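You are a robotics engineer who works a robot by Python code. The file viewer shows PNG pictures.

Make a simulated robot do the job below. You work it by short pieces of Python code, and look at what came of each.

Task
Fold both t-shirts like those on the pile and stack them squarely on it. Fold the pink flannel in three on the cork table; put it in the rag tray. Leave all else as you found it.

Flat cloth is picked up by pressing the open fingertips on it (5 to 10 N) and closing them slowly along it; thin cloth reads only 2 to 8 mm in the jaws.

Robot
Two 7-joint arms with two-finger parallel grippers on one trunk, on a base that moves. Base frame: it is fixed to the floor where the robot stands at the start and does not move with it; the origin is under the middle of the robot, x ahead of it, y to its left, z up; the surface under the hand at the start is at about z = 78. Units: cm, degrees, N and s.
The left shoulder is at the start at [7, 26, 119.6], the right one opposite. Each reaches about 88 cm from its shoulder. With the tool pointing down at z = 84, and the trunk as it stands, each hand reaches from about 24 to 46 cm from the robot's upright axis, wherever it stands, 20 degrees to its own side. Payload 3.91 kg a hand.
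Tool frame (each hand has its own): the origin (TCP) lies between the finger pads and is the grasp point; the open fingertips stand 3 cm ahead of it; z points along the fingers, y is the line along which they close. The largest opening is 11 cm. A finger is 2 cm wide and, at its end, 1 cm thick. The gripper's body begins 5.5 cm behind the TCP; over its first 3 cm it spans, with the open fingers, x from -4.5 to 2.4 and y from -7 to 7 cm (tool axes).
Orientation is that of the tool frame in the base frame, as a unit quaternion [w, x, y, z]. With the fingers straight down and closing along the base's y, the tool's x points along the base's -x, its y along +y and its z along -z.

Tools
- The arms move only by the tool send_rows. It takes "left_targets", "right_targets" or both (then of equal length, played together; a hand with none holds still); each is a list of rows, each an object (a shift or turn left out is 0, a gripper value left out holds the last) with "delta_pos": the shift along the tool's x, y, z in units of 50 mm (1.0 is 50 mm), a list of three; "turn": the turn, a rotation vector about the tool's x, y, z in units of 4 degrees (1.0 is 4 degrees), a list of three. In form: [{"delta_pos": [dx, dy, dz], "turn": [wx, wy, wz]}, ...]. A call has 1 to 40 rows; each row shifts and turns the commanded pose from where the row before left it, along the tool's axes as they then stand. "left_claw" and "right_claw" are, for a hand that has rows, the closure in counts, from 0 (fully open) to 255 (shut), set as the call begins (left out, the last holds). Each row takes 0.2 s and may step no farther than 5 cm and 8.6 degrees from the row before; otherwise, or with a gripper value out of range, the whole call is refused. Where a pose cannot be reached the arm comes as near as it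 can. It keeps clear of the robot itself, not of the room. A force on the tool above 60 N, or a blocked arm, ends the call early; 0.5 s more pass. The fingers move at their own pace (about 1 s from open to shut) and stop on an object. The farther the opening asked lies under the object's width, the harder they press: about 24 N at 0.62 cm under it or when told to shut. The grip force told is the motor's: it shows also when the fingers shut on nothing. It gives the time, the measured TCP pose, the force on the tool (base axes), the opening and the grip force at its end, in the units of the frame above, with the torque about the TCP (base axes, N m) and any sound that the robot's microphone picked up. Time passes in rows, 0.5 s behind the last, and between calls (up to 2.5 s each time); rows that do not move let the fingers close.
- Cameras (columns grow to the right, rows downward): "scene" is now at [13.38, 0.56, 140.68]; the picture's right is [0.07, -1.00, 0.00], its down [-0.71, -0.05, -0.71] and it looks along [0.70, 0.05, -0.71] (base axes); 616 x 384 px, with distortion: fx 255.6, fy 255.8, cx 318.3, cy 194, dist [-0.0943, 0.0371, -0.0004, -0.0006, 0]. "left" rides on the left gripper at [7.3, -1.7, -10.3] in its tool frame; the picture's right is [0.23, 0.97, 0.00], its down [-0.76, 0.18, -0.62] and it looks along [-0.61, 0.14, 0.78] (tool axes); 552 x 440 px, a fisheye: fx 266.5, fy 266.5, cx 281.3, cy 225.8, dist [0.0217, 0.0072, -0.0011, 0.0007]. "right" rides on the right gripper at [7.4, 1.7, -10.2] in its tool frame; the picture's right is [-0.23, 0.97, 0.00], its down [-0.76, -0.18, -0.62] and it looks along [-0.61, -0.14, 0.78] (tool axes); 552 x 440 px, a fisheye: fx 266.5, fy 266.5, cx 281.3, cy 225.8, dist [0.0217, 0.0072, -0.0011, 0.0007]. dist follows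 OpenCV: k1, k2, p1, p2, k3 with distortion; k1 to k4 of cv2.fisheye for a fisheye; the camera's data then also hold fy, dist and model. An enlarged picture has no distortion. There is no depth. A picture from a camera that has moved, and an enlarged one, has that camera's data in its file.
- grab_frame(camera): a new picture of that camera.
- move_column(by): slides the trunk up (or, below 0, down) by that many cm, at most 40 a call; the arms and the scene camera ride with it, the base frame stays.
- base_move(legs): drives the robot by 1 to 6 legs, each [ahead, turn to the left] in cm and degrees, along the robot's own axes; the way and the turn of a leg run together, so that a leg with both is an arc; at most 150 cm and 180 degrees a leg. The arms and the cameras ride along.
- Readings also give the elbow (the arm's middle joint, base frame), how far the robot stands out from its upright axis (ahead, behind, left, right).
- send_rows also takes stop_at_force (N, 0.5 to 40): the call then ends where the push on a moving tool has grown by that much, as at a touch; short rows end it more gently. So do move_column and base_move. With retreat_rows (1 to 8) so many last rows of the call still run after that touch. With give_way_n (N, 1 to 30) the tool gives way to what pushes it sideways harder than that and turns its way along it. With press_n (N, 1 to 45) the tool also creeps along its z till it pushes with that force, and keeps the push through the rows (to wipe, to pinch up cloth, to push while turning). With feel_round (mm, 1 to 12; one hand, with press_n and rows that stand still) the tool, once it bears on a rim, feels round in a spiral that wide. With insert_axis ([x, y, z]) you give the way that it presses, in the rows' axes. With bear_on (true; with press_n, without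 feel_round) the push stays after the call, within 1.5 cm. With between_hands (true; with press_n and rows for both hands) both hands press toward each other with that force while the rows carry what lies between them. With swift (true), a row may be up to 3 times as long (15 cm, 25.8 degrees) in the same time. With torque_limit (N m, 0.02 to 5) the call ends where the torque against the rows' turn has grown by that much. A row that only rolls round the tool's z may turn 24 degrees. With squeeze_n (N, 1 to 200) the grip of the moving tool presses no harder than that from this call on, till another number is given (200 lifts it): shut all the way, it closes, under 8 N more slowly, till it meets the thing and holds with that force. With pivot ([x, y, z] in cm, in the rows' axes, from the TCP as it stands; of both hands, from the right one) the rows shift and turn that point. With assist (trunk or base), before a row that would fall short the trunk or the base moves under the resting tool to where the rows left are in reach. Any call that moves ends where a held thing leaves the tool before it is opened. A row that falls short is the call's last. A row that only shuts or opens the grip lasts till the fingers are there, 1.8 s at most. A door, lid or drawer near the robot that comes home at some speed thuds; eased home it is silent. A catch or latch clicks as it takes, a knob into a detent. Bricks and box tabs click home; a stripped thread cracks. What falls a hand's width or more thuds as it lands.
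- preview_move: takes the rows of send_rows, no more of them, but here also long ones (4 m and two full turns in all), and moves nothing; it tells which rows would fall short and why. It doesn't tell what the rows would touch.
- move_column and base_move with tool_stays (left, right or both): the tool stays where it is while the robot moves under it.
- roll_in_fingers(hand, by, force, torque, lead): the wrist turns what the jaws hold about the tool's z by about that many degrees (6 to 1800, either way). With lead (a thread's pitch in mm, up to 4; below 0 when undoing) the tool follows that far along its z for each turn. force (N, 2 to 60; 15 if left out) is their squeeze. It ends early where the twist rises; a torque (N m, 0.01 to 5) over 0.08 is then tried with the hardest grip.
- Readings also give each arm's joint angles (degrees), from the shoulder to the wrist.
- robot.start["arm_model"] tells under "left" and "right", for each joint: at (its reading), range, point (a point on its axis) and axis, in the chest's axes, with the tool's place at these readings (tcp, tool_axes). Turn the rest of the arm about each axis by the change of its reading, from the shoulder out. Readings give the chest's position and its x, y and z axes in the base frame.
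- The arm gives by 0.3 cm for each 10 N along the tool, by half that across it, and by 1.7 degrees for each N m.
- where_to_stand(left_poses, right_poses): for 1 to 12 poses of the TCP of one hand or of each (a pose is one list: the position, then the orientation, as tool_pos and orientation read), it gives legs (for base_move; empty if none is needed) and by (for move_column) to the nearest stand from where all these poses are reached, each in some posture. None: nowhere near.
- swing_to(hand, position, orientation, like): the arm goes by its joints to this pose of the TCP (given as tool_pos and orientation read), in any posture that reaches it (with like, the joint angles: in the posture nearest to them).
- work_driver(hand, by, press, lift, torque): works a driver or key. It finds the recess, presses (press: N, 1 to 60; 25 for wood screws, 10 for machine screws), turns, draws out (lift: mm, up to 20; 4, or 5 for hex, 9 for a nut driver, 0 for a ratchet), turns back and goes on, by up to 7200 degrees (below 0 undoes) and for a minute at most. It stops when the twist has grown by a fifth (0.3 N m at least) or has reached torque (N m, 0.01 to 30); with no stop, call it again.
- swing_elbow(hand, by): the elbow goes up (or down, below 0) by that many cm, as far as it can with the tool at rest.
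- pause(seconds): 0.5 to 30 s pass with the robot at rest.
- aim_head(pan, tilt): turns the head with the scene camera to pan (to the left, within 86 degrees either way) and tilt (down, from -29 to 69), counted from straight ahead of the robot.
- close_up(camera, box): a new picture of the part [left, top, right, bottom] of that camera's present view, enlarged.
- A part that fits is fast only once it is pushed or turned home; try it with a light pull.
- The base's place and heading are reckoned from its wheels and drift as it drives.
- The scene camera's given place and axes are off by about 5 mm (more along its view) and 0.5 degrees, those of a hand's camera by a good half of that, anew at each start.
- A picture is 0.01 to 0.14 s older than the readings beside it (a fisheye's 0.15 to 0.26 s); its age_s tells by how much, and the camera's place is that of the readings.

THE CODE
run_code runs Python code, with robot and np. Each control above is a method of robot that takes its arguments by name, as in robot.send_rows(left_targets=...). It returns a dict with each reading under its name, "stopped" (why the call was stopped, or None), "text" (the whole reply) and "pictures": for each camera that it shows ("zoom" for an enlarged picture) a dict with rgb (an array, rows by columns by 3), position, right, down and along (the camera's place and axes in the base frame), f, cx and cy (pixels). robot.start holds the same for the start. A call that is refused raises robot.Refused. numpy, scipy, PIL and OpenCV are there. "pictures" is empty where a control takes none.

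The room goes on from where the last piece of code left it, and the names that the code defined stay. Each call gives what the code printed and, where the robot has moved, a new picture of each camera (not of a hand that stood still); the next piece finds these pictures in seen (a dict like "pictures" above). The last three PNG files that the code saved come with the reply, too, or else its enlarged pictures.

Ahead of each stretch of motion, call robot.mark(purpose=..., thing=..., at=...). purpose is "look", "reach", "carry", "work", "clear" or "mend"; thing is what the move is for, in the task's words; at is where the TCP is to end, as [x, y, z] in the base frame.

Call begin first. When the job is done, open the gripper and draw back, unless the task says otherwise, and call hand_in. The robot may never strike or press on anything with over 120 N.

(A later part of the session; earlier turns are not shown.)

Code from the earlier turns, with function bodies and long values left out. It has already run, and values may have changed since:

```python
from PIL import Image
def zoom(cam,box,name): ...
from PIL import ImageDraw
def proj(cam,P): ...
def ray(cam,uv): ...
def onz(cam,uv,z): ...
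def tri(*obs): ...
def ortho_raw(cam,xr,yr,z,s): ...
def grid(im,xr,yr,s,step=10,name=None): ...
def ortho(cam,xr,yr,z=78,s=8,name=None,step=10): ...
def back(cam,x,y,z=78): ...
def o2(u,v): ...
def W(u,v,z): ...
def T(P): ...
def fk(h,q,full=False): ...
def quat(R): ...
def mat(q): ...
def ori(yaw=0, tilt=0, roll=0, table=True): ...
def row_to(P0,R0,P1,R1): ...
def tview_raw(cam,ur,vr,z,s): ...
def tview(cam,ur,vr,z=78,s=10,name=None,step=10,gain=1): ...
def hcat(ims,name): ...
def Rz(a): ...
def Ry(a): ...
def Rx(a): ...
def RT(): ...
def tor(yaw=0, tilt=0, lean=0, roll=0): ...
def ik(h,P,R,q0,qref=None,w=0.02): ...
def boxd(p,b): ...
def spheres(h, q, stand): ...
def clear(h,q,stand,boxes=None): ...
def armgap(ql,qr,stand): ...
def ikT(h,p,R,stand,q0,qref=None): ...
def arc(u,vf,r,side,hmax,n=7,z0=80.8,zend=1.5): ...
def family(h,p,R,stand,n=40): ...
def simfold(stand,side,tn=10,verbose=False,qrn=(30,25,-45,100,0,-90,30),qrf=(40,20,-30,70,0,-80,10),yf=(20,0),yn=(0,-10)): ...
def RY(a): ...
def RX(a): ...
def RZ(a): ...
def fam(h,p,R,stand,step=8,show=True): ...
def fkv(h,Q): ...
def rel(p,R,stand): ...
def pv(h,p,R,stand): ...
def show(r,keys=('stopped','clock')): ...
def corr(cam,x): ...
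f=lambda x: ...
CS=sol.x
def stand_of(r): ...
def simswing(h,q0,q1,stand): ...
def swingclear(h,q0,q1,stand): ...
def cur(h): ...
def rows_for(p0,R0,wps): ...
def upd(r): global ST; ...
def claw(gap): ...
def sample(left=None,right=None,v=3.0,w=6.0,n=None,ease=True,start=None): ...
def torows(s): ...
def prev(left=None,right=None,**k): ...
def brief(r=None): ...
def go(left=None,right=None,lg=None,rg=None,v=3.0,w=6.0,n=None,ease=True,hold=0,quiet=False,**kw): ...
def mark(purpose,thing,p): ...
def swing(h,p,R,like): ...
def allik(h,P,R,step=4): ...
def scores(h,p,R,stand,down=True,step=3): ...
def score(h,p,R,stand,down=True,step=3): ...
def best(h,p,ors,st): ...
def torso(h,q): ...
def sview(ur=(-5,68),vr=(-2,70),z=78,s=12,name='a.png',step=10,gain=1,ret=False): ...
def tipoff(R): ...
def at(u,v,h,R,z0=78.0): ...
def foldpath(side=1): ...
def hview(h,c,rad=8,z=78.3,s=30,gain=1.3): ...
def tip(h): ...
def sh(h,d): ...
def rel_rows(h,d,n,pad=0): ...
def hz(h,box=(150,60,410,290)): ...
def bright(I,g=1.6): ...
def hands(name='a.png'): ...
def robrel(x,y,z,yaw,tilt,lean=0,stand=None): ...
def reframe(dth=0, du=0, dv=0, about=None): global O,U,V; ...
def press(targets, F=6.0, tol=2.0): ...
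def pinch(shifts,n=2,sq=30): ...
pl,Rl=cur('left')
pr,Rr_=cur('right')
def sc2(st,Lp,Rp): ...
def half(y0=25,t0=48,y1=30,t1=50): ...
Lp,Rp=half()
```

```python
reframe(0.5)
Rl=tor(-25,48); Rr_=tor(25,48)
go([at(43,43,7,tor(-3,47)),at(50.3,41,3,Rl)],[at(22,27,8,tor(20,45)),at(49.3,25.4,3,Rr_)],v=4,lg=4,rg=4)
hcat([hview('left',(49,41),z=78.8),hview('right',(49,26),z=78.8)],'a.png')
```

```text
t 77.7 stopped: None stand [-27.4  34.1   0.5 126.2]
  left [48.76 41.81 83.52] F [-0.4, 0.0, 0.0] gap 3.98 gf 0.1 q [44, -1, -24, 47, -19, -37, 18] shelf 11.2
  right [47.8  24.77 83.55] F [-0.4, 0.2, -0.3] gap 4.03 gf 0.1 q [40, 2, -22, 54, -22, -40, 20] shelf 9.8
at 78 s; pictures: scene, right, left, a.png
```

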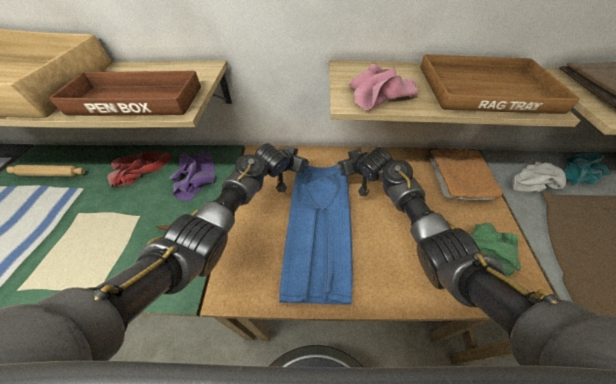

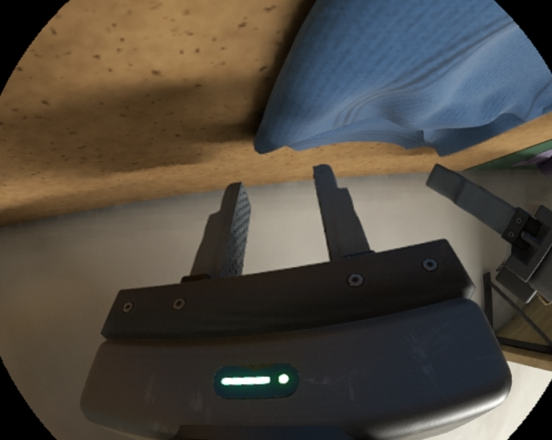

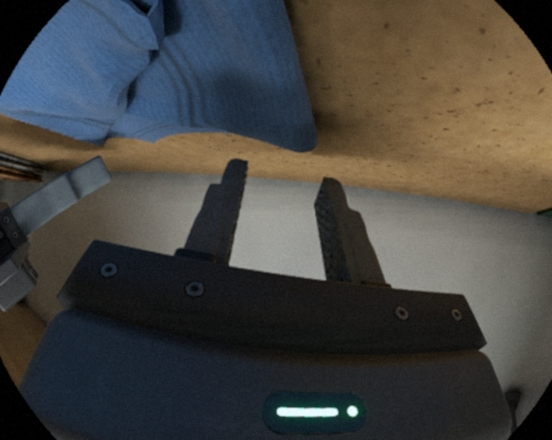

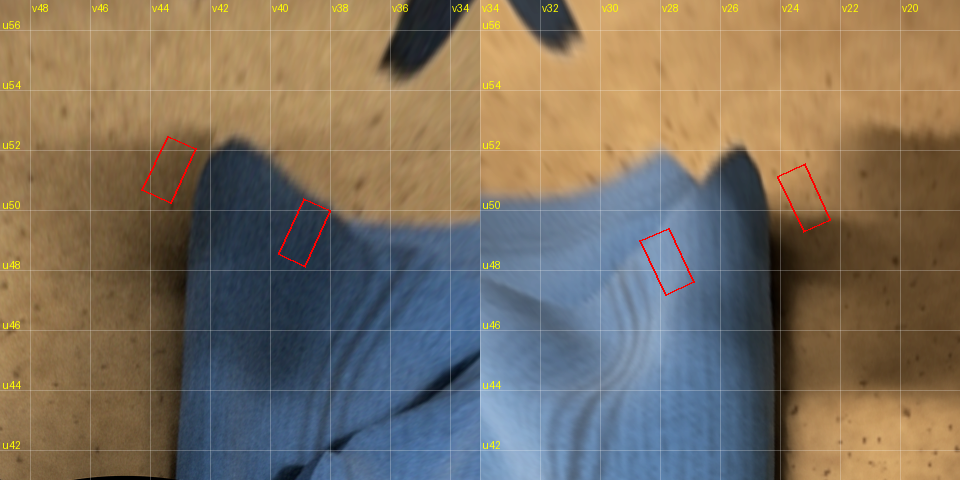

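```python
Rl=tor(-25,48,-5); Rr_=tor(25,48,5)
press({'left':(49.3,41.1,78.5,Rl),'right':(48.4,25.6,78.5,Rr_)})
mark('work','blue t-shirt, fold in half',(7,42,83))
pinch({'left':-cur('left')[1][:,1]*1.0,'right':cur('right')[1][:,1]*1.0},n=3)
print(tip('left'),tip('right'))
sview(); hands('b.png')
```

```text
pressed {'left': ([49.27, 41.15, 78.37], [0.0, 0.0, 4.9]), 'right': ([48.36, 25.59, 78.28], [0.2, -0.1, 5.1])}
t 81.7 stopped: None stand [-27.5  34.1   0.5 126.2]
  left [47.4  41.26 81.06] F [0.2, 1.3, 4.5] gap 0.4 gf 24.2 q [42, -2, -21, 44, -22, -32, 19] shelf 13.1
  right [46.48 25.52 80.95] F [0.3, -1.8, 4.8] gap 0.38 gf 24.1 q [38, 1, -19, 51, -24, -35, 21] shelf 12.7
[48.86 40.33 78.48] [47.94 26.45 78.37]
at 82 s; pictures: scene, right, left, a.png, b.png
```

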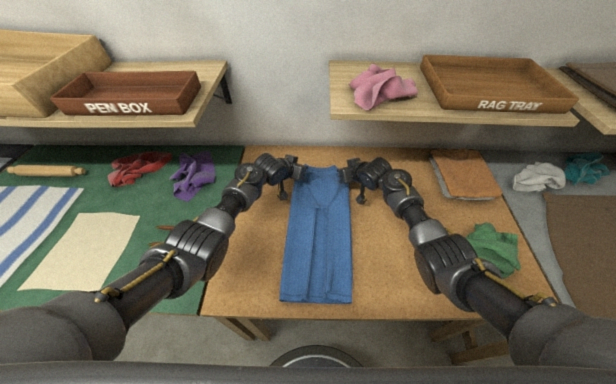

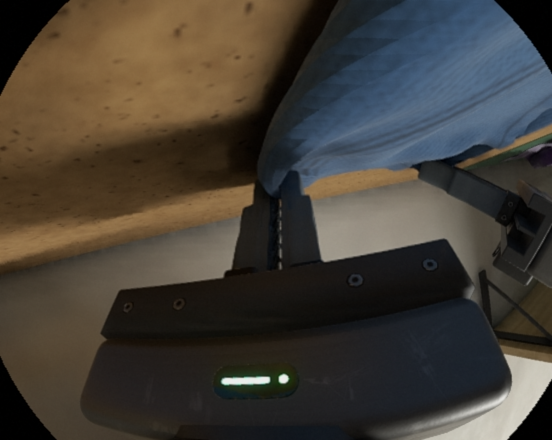

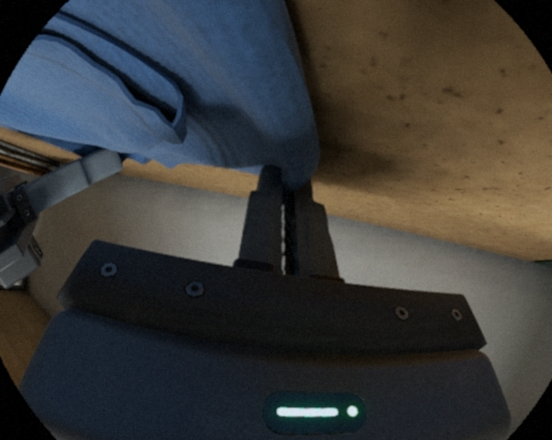

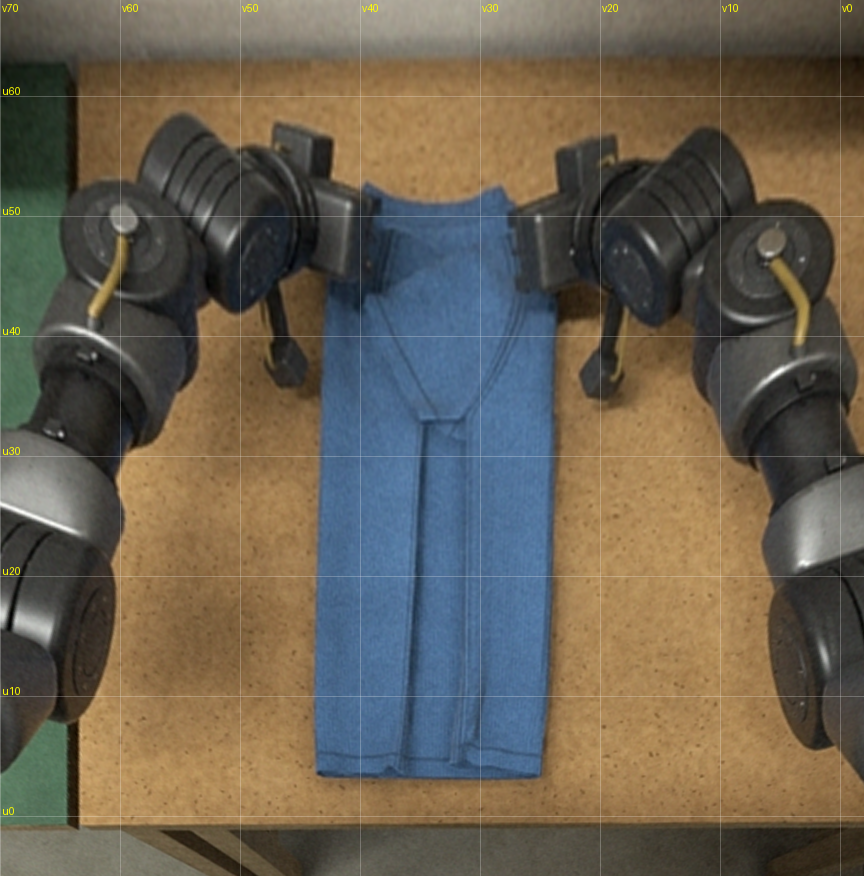

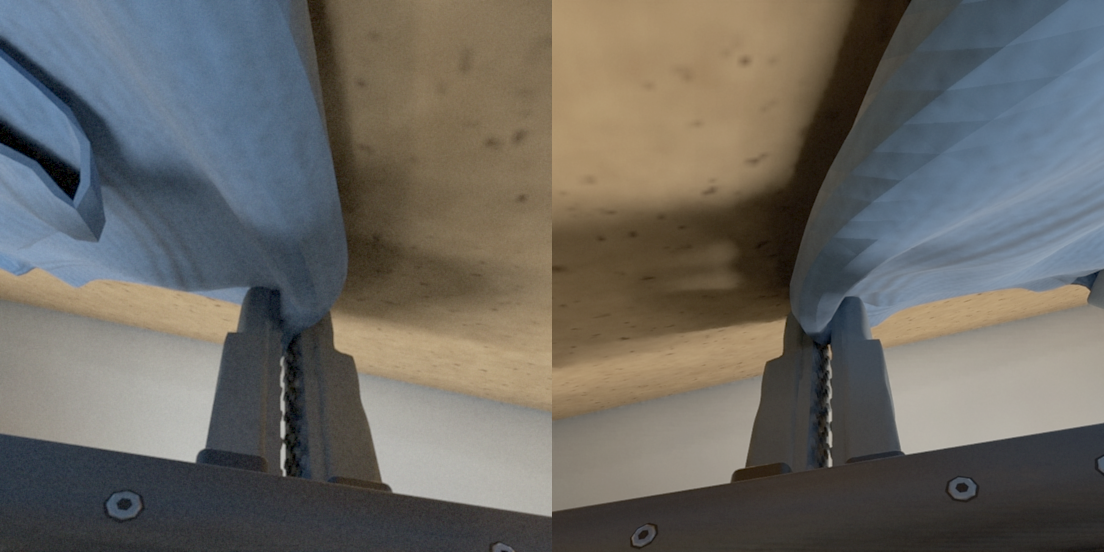

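```python
Lp=[at(46.5,40.4,4.5,tor(-25,48,-3)),at(38,40.7,11,tor(-25,52)),at(26,41,14,tor(-27,56)),at(15,41.3,8.5,tor(-30,56)),at(9.8,41.4,3.5,tor(-30,55))]
Rp=[at(45.6,26.45,4.5,tor(25,48,3)),at(37.6,26.6,11,tor(25,52)),at(26,26.9,14,tor(27,56)),at(15.6,27.2,8.5,tor(30,56)),at(10.7,27.3,3.5,tor(30,55))]
if prev(Lp,Rp,v=3): go(Lp,Rp,v=3)
sview((-5,45),(10,60),s=16); hands('b.png')
```

```text
17 rows: every row is in reach
t 86.5 stopped: None stand [-27.4  34.1   0.5 126.3]
  left [ 8.04 42.22 83.68] F [-0.2, -0.3, 0.1] gap 0.38 gf 23.3 q [-26, 2, -19, 127, -10, -48, -6] shelf 33.0
  right [ 8.99 26.35 83.91] F [-0.1, 0.3, 0.0] gap 0.38 gf 23.9 q [-26, -1, -16, 127, -11, -50, -6] shelf 32.6
at 87 s; pictures: scene, right, left, a.png, b.png
```

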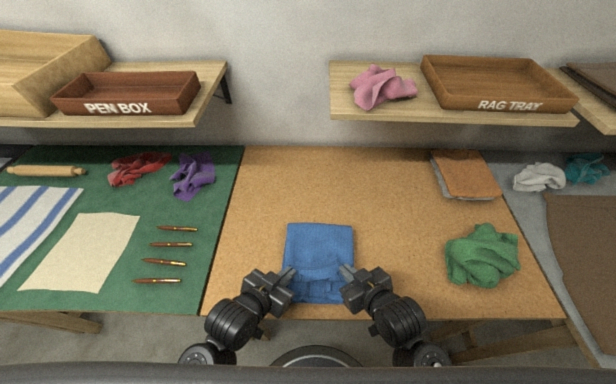

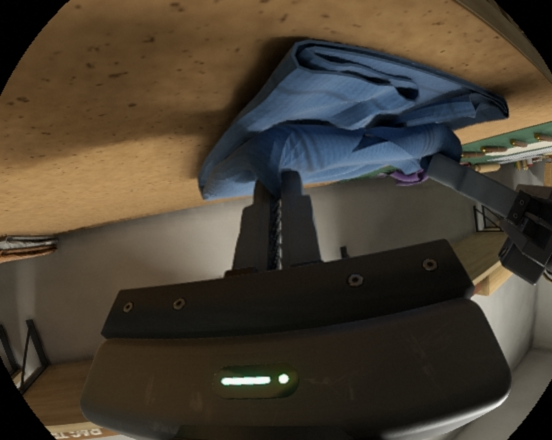

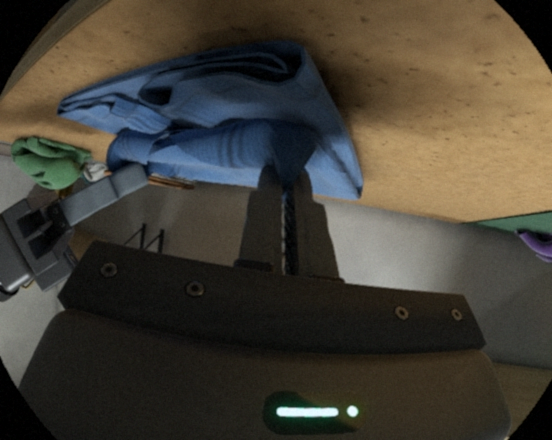

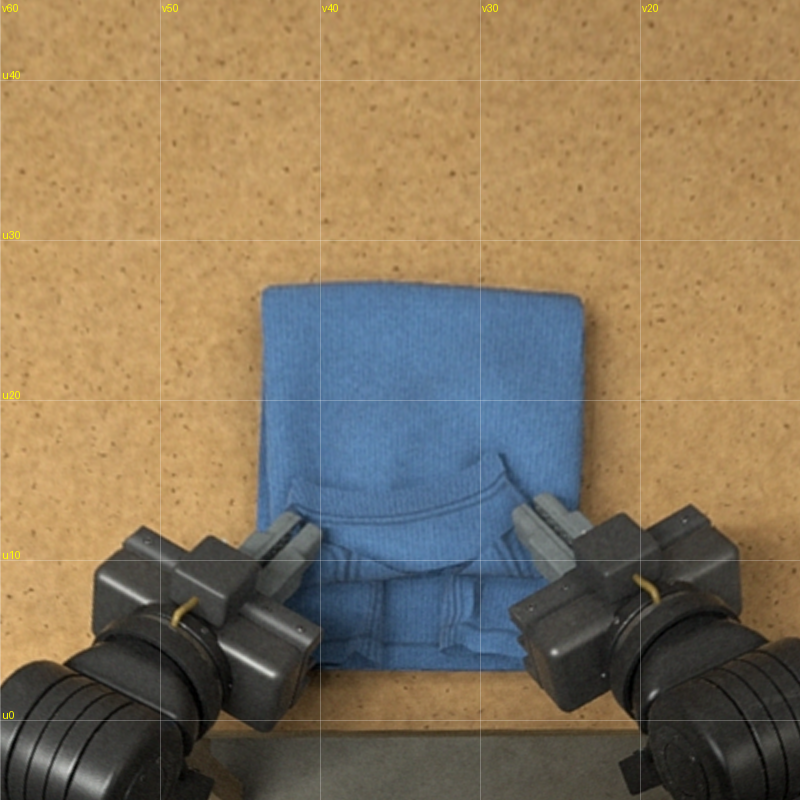

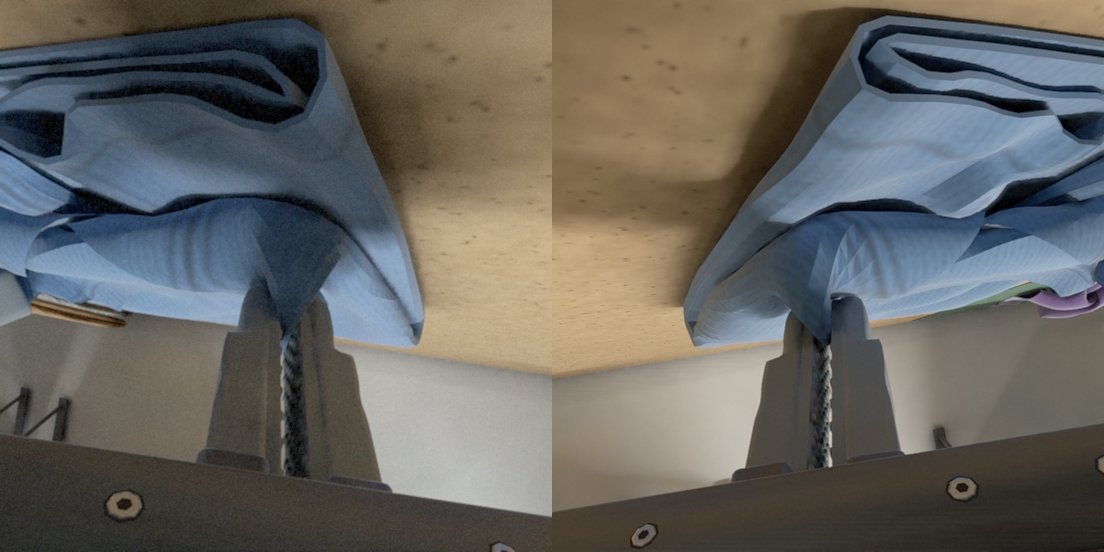

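```python
Lp=[at(7.3,41.6,6,tor(-36,72))]; Rp=[at(8.0,27.1,6,tor(36,72))]
if prev(Lp,Rp,v=1.5): go(Lp,Rp,v=1.5,w=5)
sview((-5,45),(10,60),s=16); hands('b.png')
```

```text
5 rows: every row is in reach
t 88.8 stopped: None stand [-27.4  34.1   0.5 126.3]
  left [ 5.23 43.12 85.7 ] F [-0.4, -1.0, -0.2] gap 0.38 gf 23.2 q [-31, 12, -18, 126, -16, -22, 1] shelf 34.8
  right [ 5.98 25.51 85.71] F [-0.1, 0.2, -0.3] gap 0.38 gf 23.8 q [-31, 9, -16, 126, -18, -23, 1] shelf 35.4
at 89 s; pictures: scene, right, left, a.png, b.png
```

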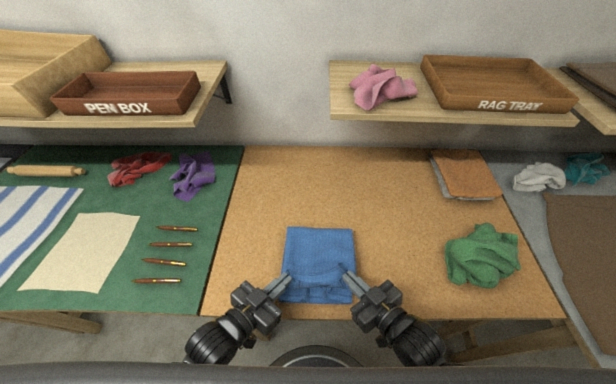

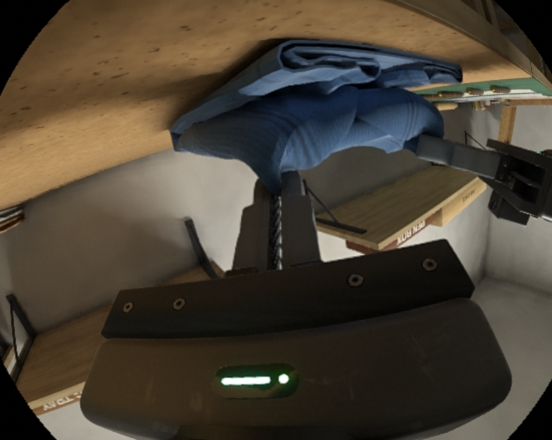

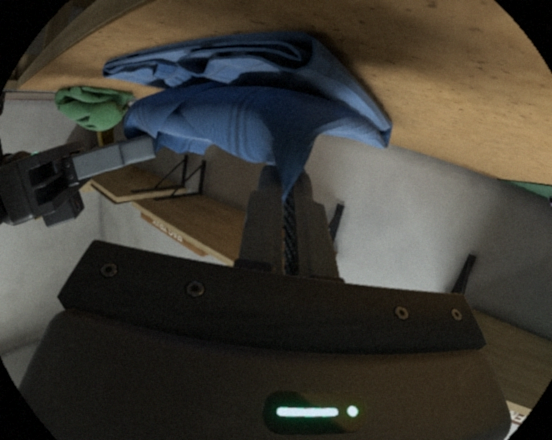

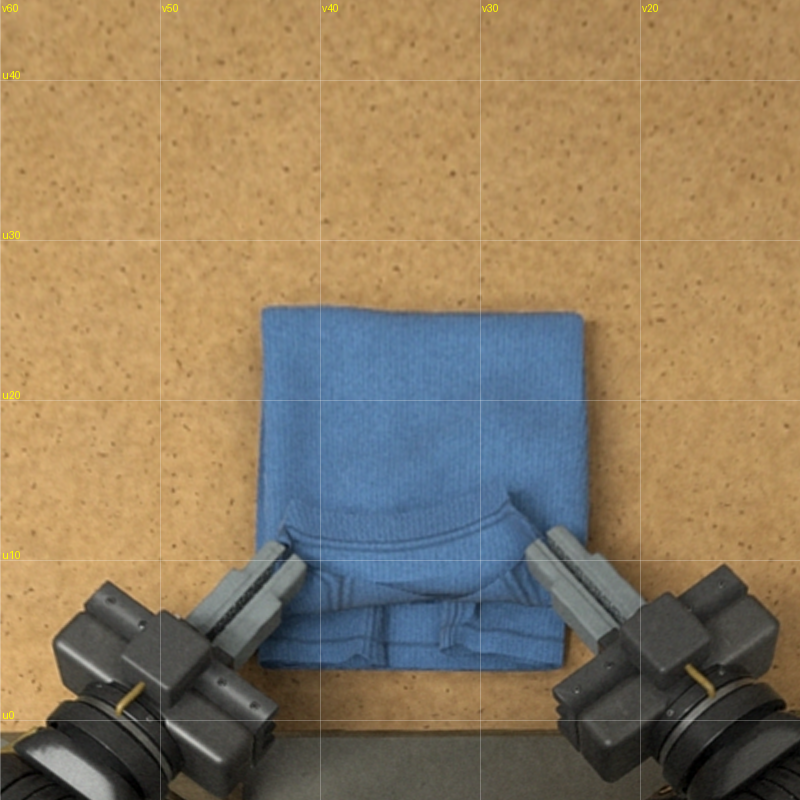

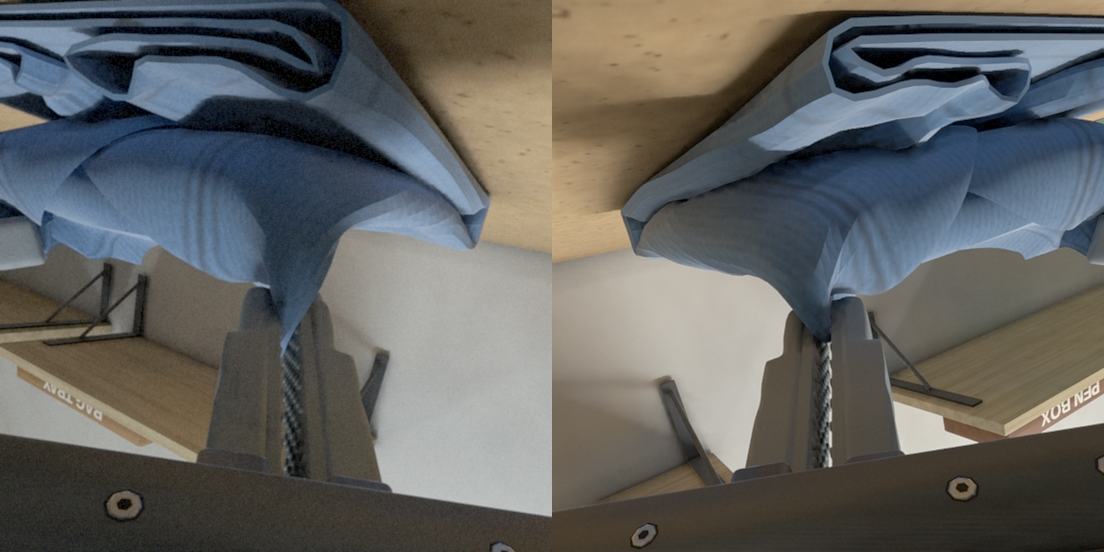

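```python
mark('mend','blue t-shirt, fold in half',(12.5,41.5,83))
Lp=[at(18,41.4,14,tor(-32,68)),at(30.5,41.1,19,tor(-28,64)),at(24.5,41.3,15,tor(-30,66)),at(17,41.6,9.5,tor(-33,68)),at(13.0,41.7,5,tor(-35,66))]
Rp=[at(18.2,27.0,14,tor(32,68)),at(30,26.7,19,tor(28,64)),at(24.5,26.8,15,tor(30,66)),at(17.4,27.0,9.5,tor(33,68)),at(13.6,27.1,5,tor(35,66))]
if prev(Lp,Rp,v=3): go(Lp,Rp,v=3)
sview((-5,45),(10,60),s=16); hands('b.png')
```

```text
18 rows: every row is in reach
t 92.9 stopped: None stand [-27.4  34.1   0.5 126.3]
  left [11.03 43.13 84.99] F [-0.5, -1.1, -0.3] gap 0.38 gf 24.4 q [-20, 13, -22, 124, -13, -33, 7] shelf 30.4
  right [11.6  25.69 84.91] F [0.1, 0.5, 0.1] gap 0.38 gf 24.1 q [-20, 11, -19, 123, -15, -33, 6] shelf 30.9
at 93 s; pictures: scene, right, left, a.png, b.png
```

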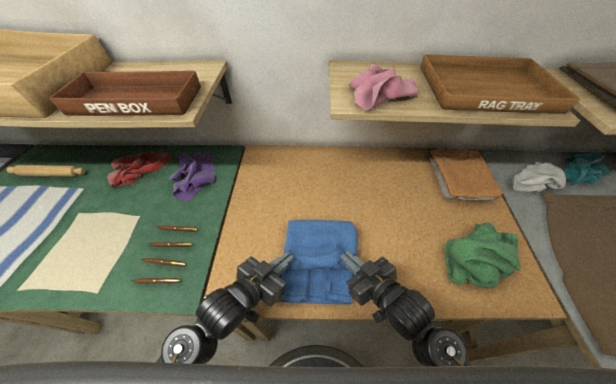

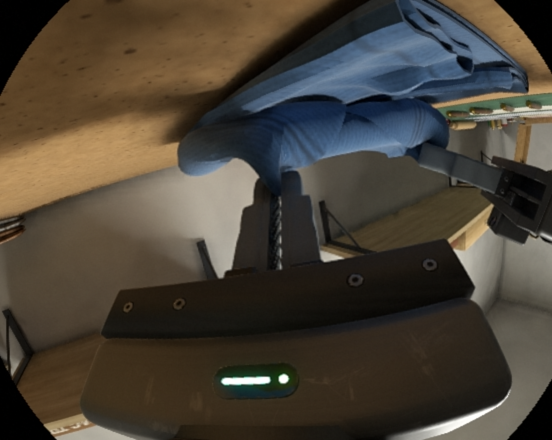

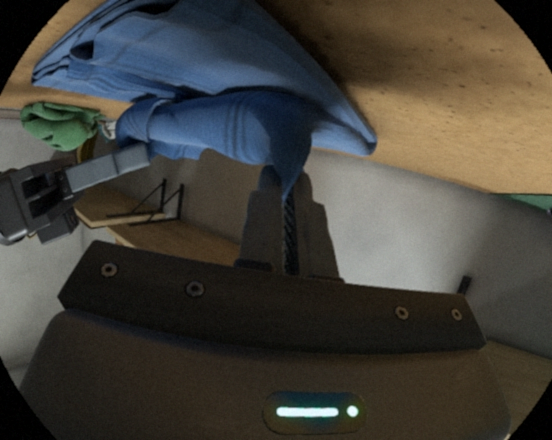

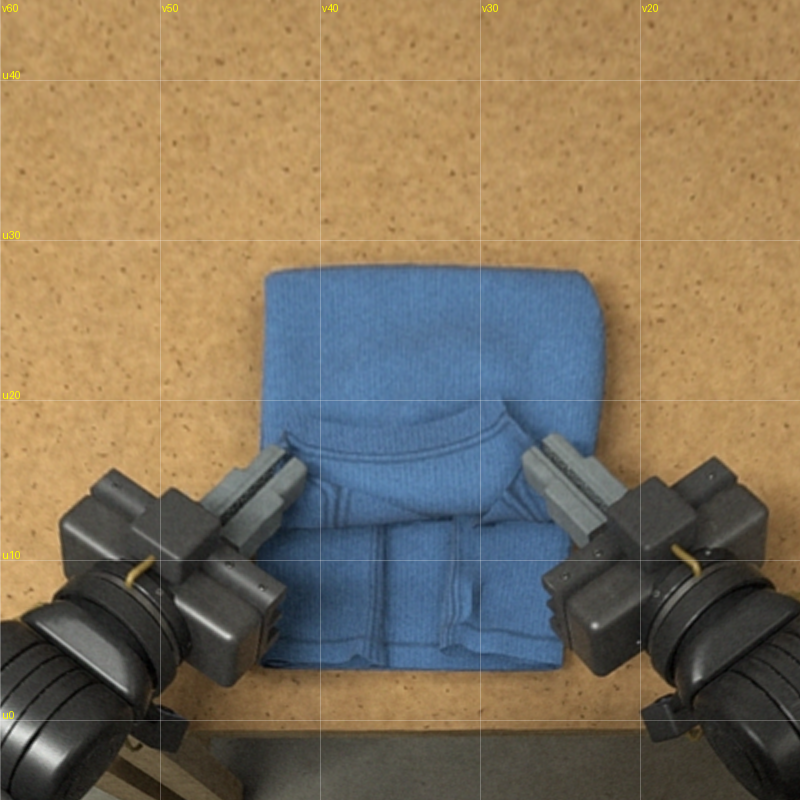

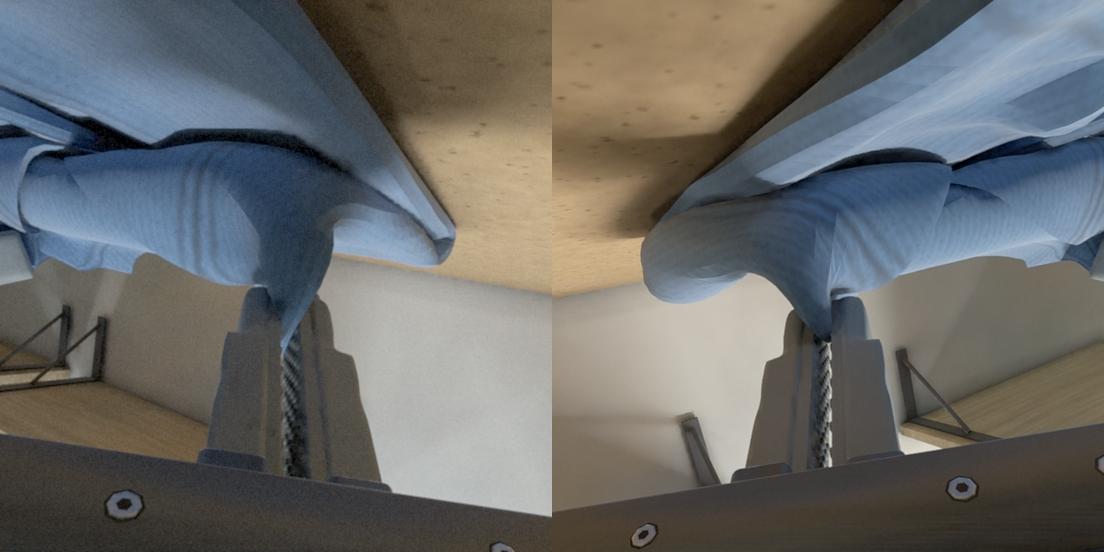

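```python
mark('work','blue t-shirt, collar',(6,42,84))
Lp=[at(11.5,42.0,5,tor(-35,66)),at(6,43,5,tor(-35,64))]; Rp=[at(12.1,26.8,5,tor(35,66)),at(6.5,25.8,5,tor(35,64))]
go(Lp,Rp,v=2.5,lg=3,rg=3)
sview((-5,45),(10,60),s=16); hands('b.png')
```

```text
t 94.2 stopped: None stand [-27.4  34.1   0.5 126.2]
  left [ 4.07 44.36 85.05] F [-0.5, -0.4, -0.4] gap 2.99 gf 0.1 q [-31, 15, -22, 130, -11, -32, 2] shelf 35.1
  right [ 4.53 24.47 85.16] F [-0.1, -0.1, 0.2] gap 2.98 gf 0.0 q [-32, 12, -19, 130, -12, -33, 1] shelf 36.2
at 95 s; pictures: scene, right, left, a.png, b.png
```

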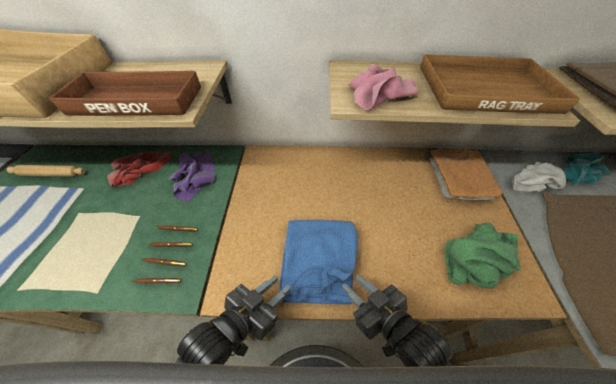

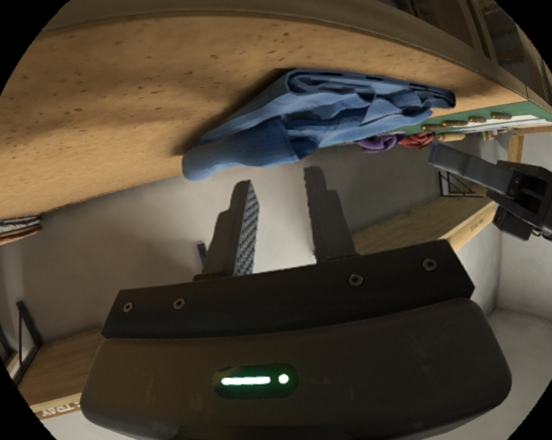

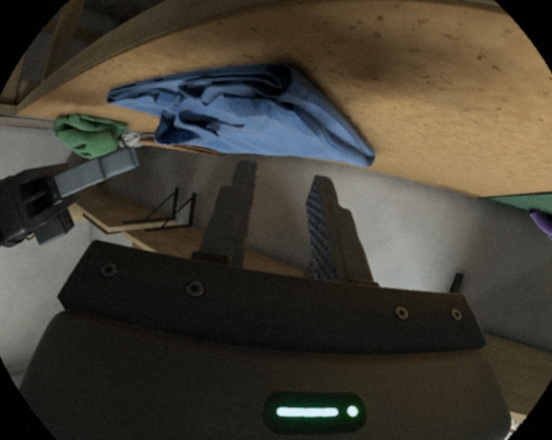

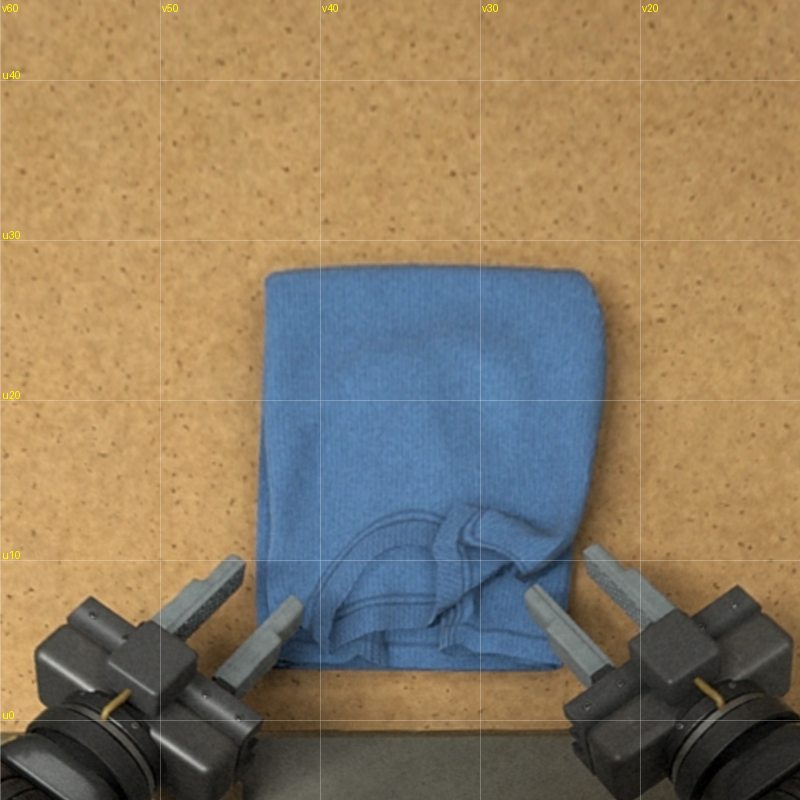

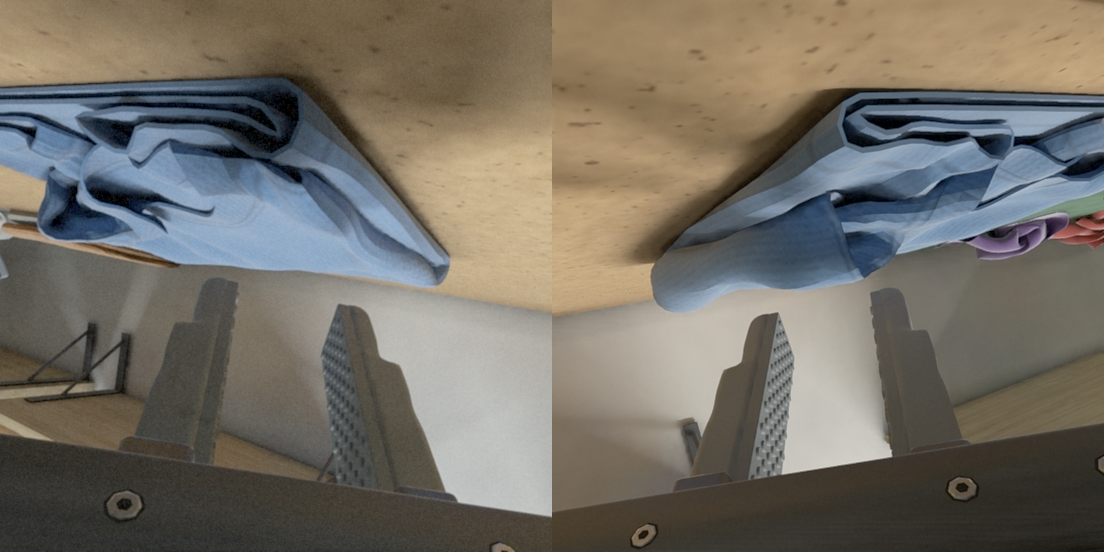

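```python
z1=corr(zoom('scene',[275,212,375,312],'a.png'),CS)
z2=zoom('left',[90,40,290,190],'b.png'); z3=zoom('right',[170,50,400,200],'c.png')
```

```text
at 95 s; pictures: a.png, b.png, c.png
```

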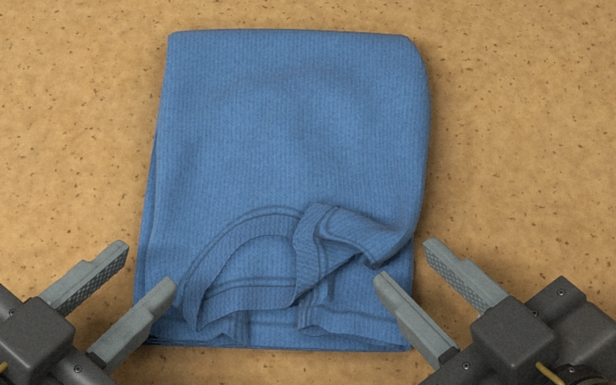

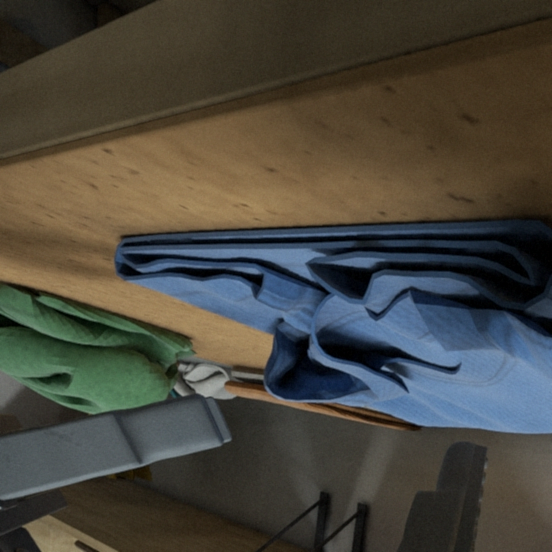

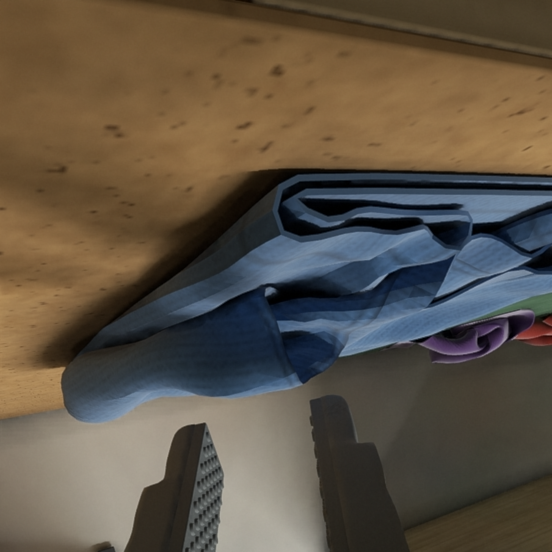

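```python
for n,o in dict(tipA=[(z1,(375,267)),(z3,(268,290))],B1=[(z1,(368,255)),(z3,(305,385))],B2=[(z1,(322,232)),(z3,(305,385))],B3=[(z1,(322,232)),(z3,(340,345))],C=[(z1,(322,232)),(z2,(272,390))],C2=[(z1,(368,255)),(z2,(272,390))],C3=[(z3,(305,385)),(z2,(272,390))],tip2=[(z1,(295,305)),(z3,(435,305))],tip3=[(z1,(295,305)),(z2,(320,300))],foldR=[(z1,(412,40)),(z3,(80,420))],hemR=[(z1,(410,345)),(z3,(283,230))]).items():
    P,e=tri(*o); print(n,T(P),e)
z4=corr(zoom('scene',[315,258,365,303],'a.png'),CS)
z5=zoom('right',[255,90,345,175],'b.png'); z6=zoom('left',[145,85,215,150],'c.png')
for n in 'abc': bright(Image.open(n+'.png')).save(n+'.png')
```

```text
tipA [ 7.97 27.4  79.8 ] [0.23, 0.23]
B1 [ 7.78 28.07 82.8 ] [0.15, 0.15]
B2 [ 9.9  30.44 82.53] [0.67, 0.67]
B3 [ 9.67 31.11 81.58] [0.23, 0.23]
C [ 8.   30.18 82.64] [1.58, 1.58]
C2 [ 7.95 27.81 82.18] [0.16, 0.16]
C3 [ 7.57 28.11 82.46] [0.3, 0.3]
tip2 [ 5.39 32.49 81.08] [0.4, 0.4]
tip3 [ 5.83 32.76 78.82] [0.1, 0.1]
foldR [25.21 23.91 81.8 ] [0.14, 0.14]
hemR [ 3.02 25.17 79.77] [0.05, 0.05]
at 95 s; pictures: a.png, b.png, c.png
```

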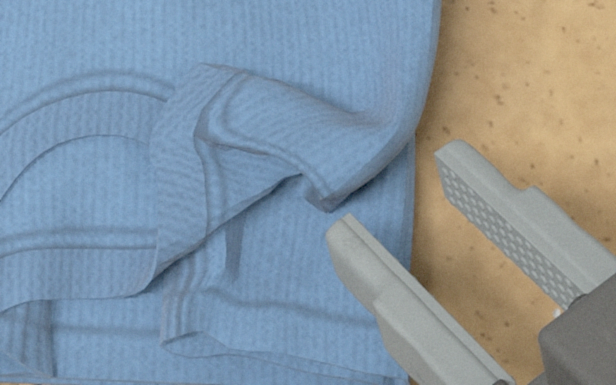

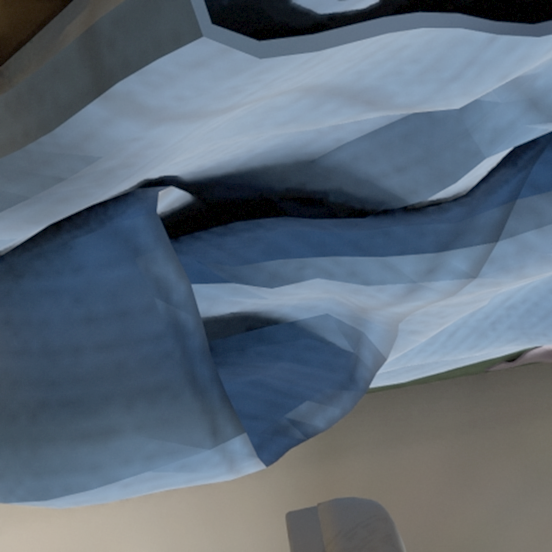

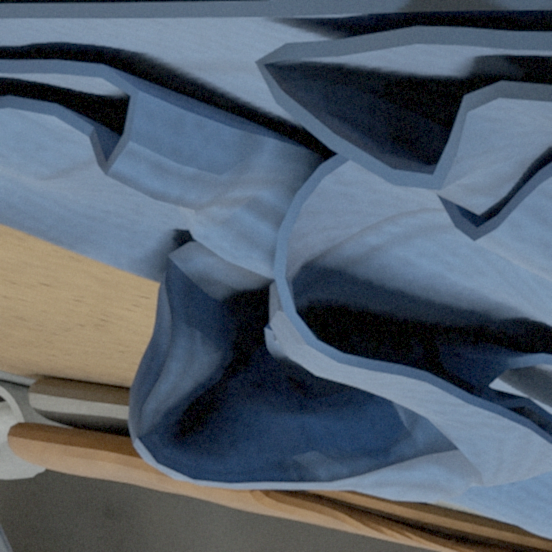

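```python
mark('mend','blue t-shirt, right shoulder corner',(8.5,27.3,83))
Rg=tor(-10,28)
Rp=[at(7,26.5,7.5,tor(15,48)),at(8.5,27.2,6,Rg),at(8.5,27.2,2.5,Rg)]
Lp=[at(6,46,7,tor(-30,58)),at(7,49,8,tor(-20,48)),at(7,50,8,tor(-15,42))]
if prev(Lp,Rp,v=2.5): go(Lp,Rp,v=2.5,w=7,rg=4)
zoom('right',[150,40,410,270],'a.png'); bright(Image.open('a.png')).save('a.png'); zoom('scene',[275,212,385,322],'b.png');
```

```text
12 rows: right hand would fall short: row 5, 6, 7, 8, 9, 10 (row 5: the arm would meet the robot's body; short by 0.2 cm and 3.0 degrees; another posture of the arm reaches the last pose; with assist the robot looks for a place from which the rows are in reach)
at 95 s; pictures: scene, a.png, b.png
```

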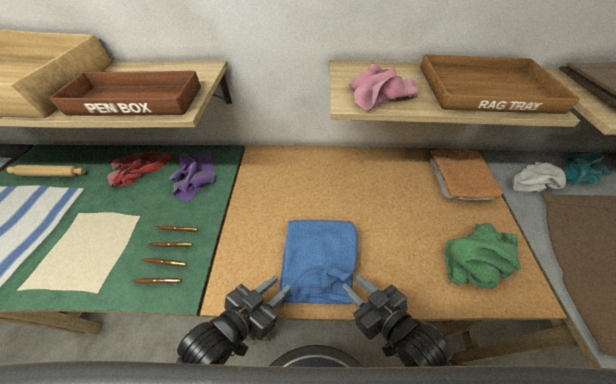

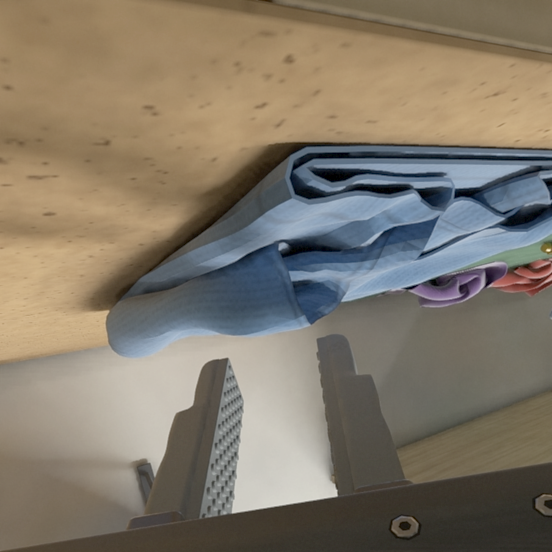

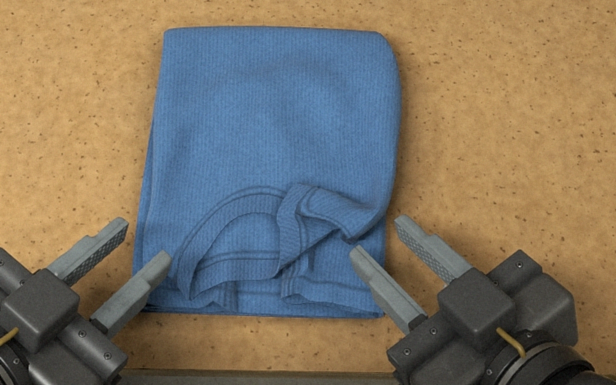

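```python
def prevq(left=None,right=None,**k):
    rw=torows(sample(left,right,**k)); n=len(next(iter(rw.values())))
    if n>40: rw=torows(sample(left,right,**{**k,'v':4.8,'w':8}))
    t=robot.preview_move(**rw)['text']; return t
for y,t in ((0,28),(0,38),(10,30),(10,20),(-10,40)):
    Rg=tor(y,t)
    Rp=[at(7,26.5,7,tor(22,50)),at(8.5,27.2,5.5,Rg),at(8.5,27.2,2.5,Rg),at(5,24.3,2.5,tor(y,t,-15))]
    print(y,t,prevq(right=Rp,v=2.5)[:170])
```

```text
0 28 right hand would fall short: row 6, 7, 8, 9 (row 6: the arm would meet the robot's body; short by 0.7 cm and 6.0 degrees; the last pose is in reach with the trunk moved b
0 38 right hand would fall short: row 6, 7, 8 (row 6: the arm would meet the robot's body; short by 0.7 cm and 6.0 degrees; the last pose is in reach with the trunk moved by 5
10 30 right hand would fall short: row 5, 6, 7, 8 (row 5: the arm would meet the robot's body; short by 0.4 cm and 3.0 degrees; another posture of the arm reaches the last pose
10 20 right hand would fall short: row 5, 6, 7, 8, 9, 10 (row 5: the arm would meet the robot's body; short by 0.3 cm and 3.0 degrees; another posture of the arm reaches the la
-10 40 right hand would fall short: row 7, 8, 9 (row 7: the arm would meet the robot's body; short by 0.6 cm and 6.0 degrees; the last pose is in reach with the trunk moved by 1
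at 95 s; pictures: scene
```

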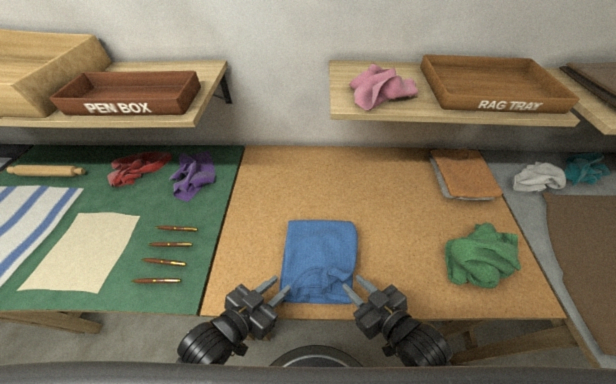

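```python
for y,t in ((-40,30),(-40,40),(-45,50)):
    Rg=tor(y,t)
    Lp=[at(7,35,8,tor(-40,50)),at(8.6,27.4,6.5,Rg),at(8.6,27.4,2.5,Rg),at(5.2,24.3,2.5,tor(y,t,-10))]
    Rp=[at(7,17,7,tor(30,55)),at(8,9,8,tor(25,50)),at(8,8,8,tor(25,50)),at(8,8,8,tor(25,50))]
    print(y,t,prevq(Lp,Rp,v=2.5)[:220])
```

```text
-40 30 left hand would fall short: row 6, 7, 8 (row 6: the arm would meet the robot's body; short by 3.1 cm and 5.0 degrees; another posture of the arm reaches the last pose; with assist the robot looks for a place from which t
-40 40 left hand would fall short: row 7, 8 (row 7: the arm would meet the robot's body; short by 1.7 cm and 2.0 degrees; another posture of the arm reaches the last pose; with assist the robot looks for a place from which the 
-45 50 every row is in reach
at 95 s; pictures: scene
```

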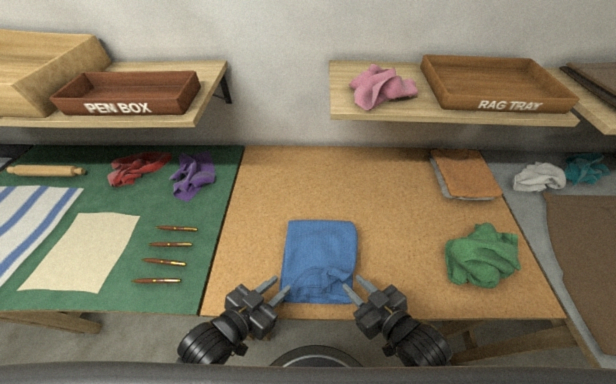

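```python
Rg=tor(-45,50)
Lp=[at(6.5,35,7.5,tor(-41,54)),at(8.0,28.0,6,Rg)]
Rp=[at(7,17,7,tor(30,55)),at(8,10,8,tor(25,50))]
go(Lp,Rp,v=3,lg=4)
zl=zoom('left',[150,40,410,270],'a.png'); 
I=bright(Image.open('a.png')); d=ImageDraw.Draw(I)
for c in ((8.4,27.3),):
  for sg in (-1,1):
    for z in (84,82.5,80.5):
        a=np.array([c[0],c[1],z])+Rg[:,1]*sg*2; x,y=proj(zl,W(*a)); d.ellipse([x-4,y-4,x+4,y+4],outline='red')
I.save('a.png')
```

```text
t 96.5 stopped: None stand [-27.4  34.1   0.5 126.2]
  left [ 6.73 29.25 86.55] F [-0.3, -0.3, -0.3] gap 3.98 gf 0.0 q [-18, -8, -38, 124, 7, -64, -26] shelf 31.1
  right [ 6.55  9.21 88.47] F [0.2, 0.1, -0.1] gap 2.98 gf 0.0 q [-26, 43, -12, 142, -19, -49, 44] shelf 32.2
at 97 s; pictures: scene, right, left, a.png
```

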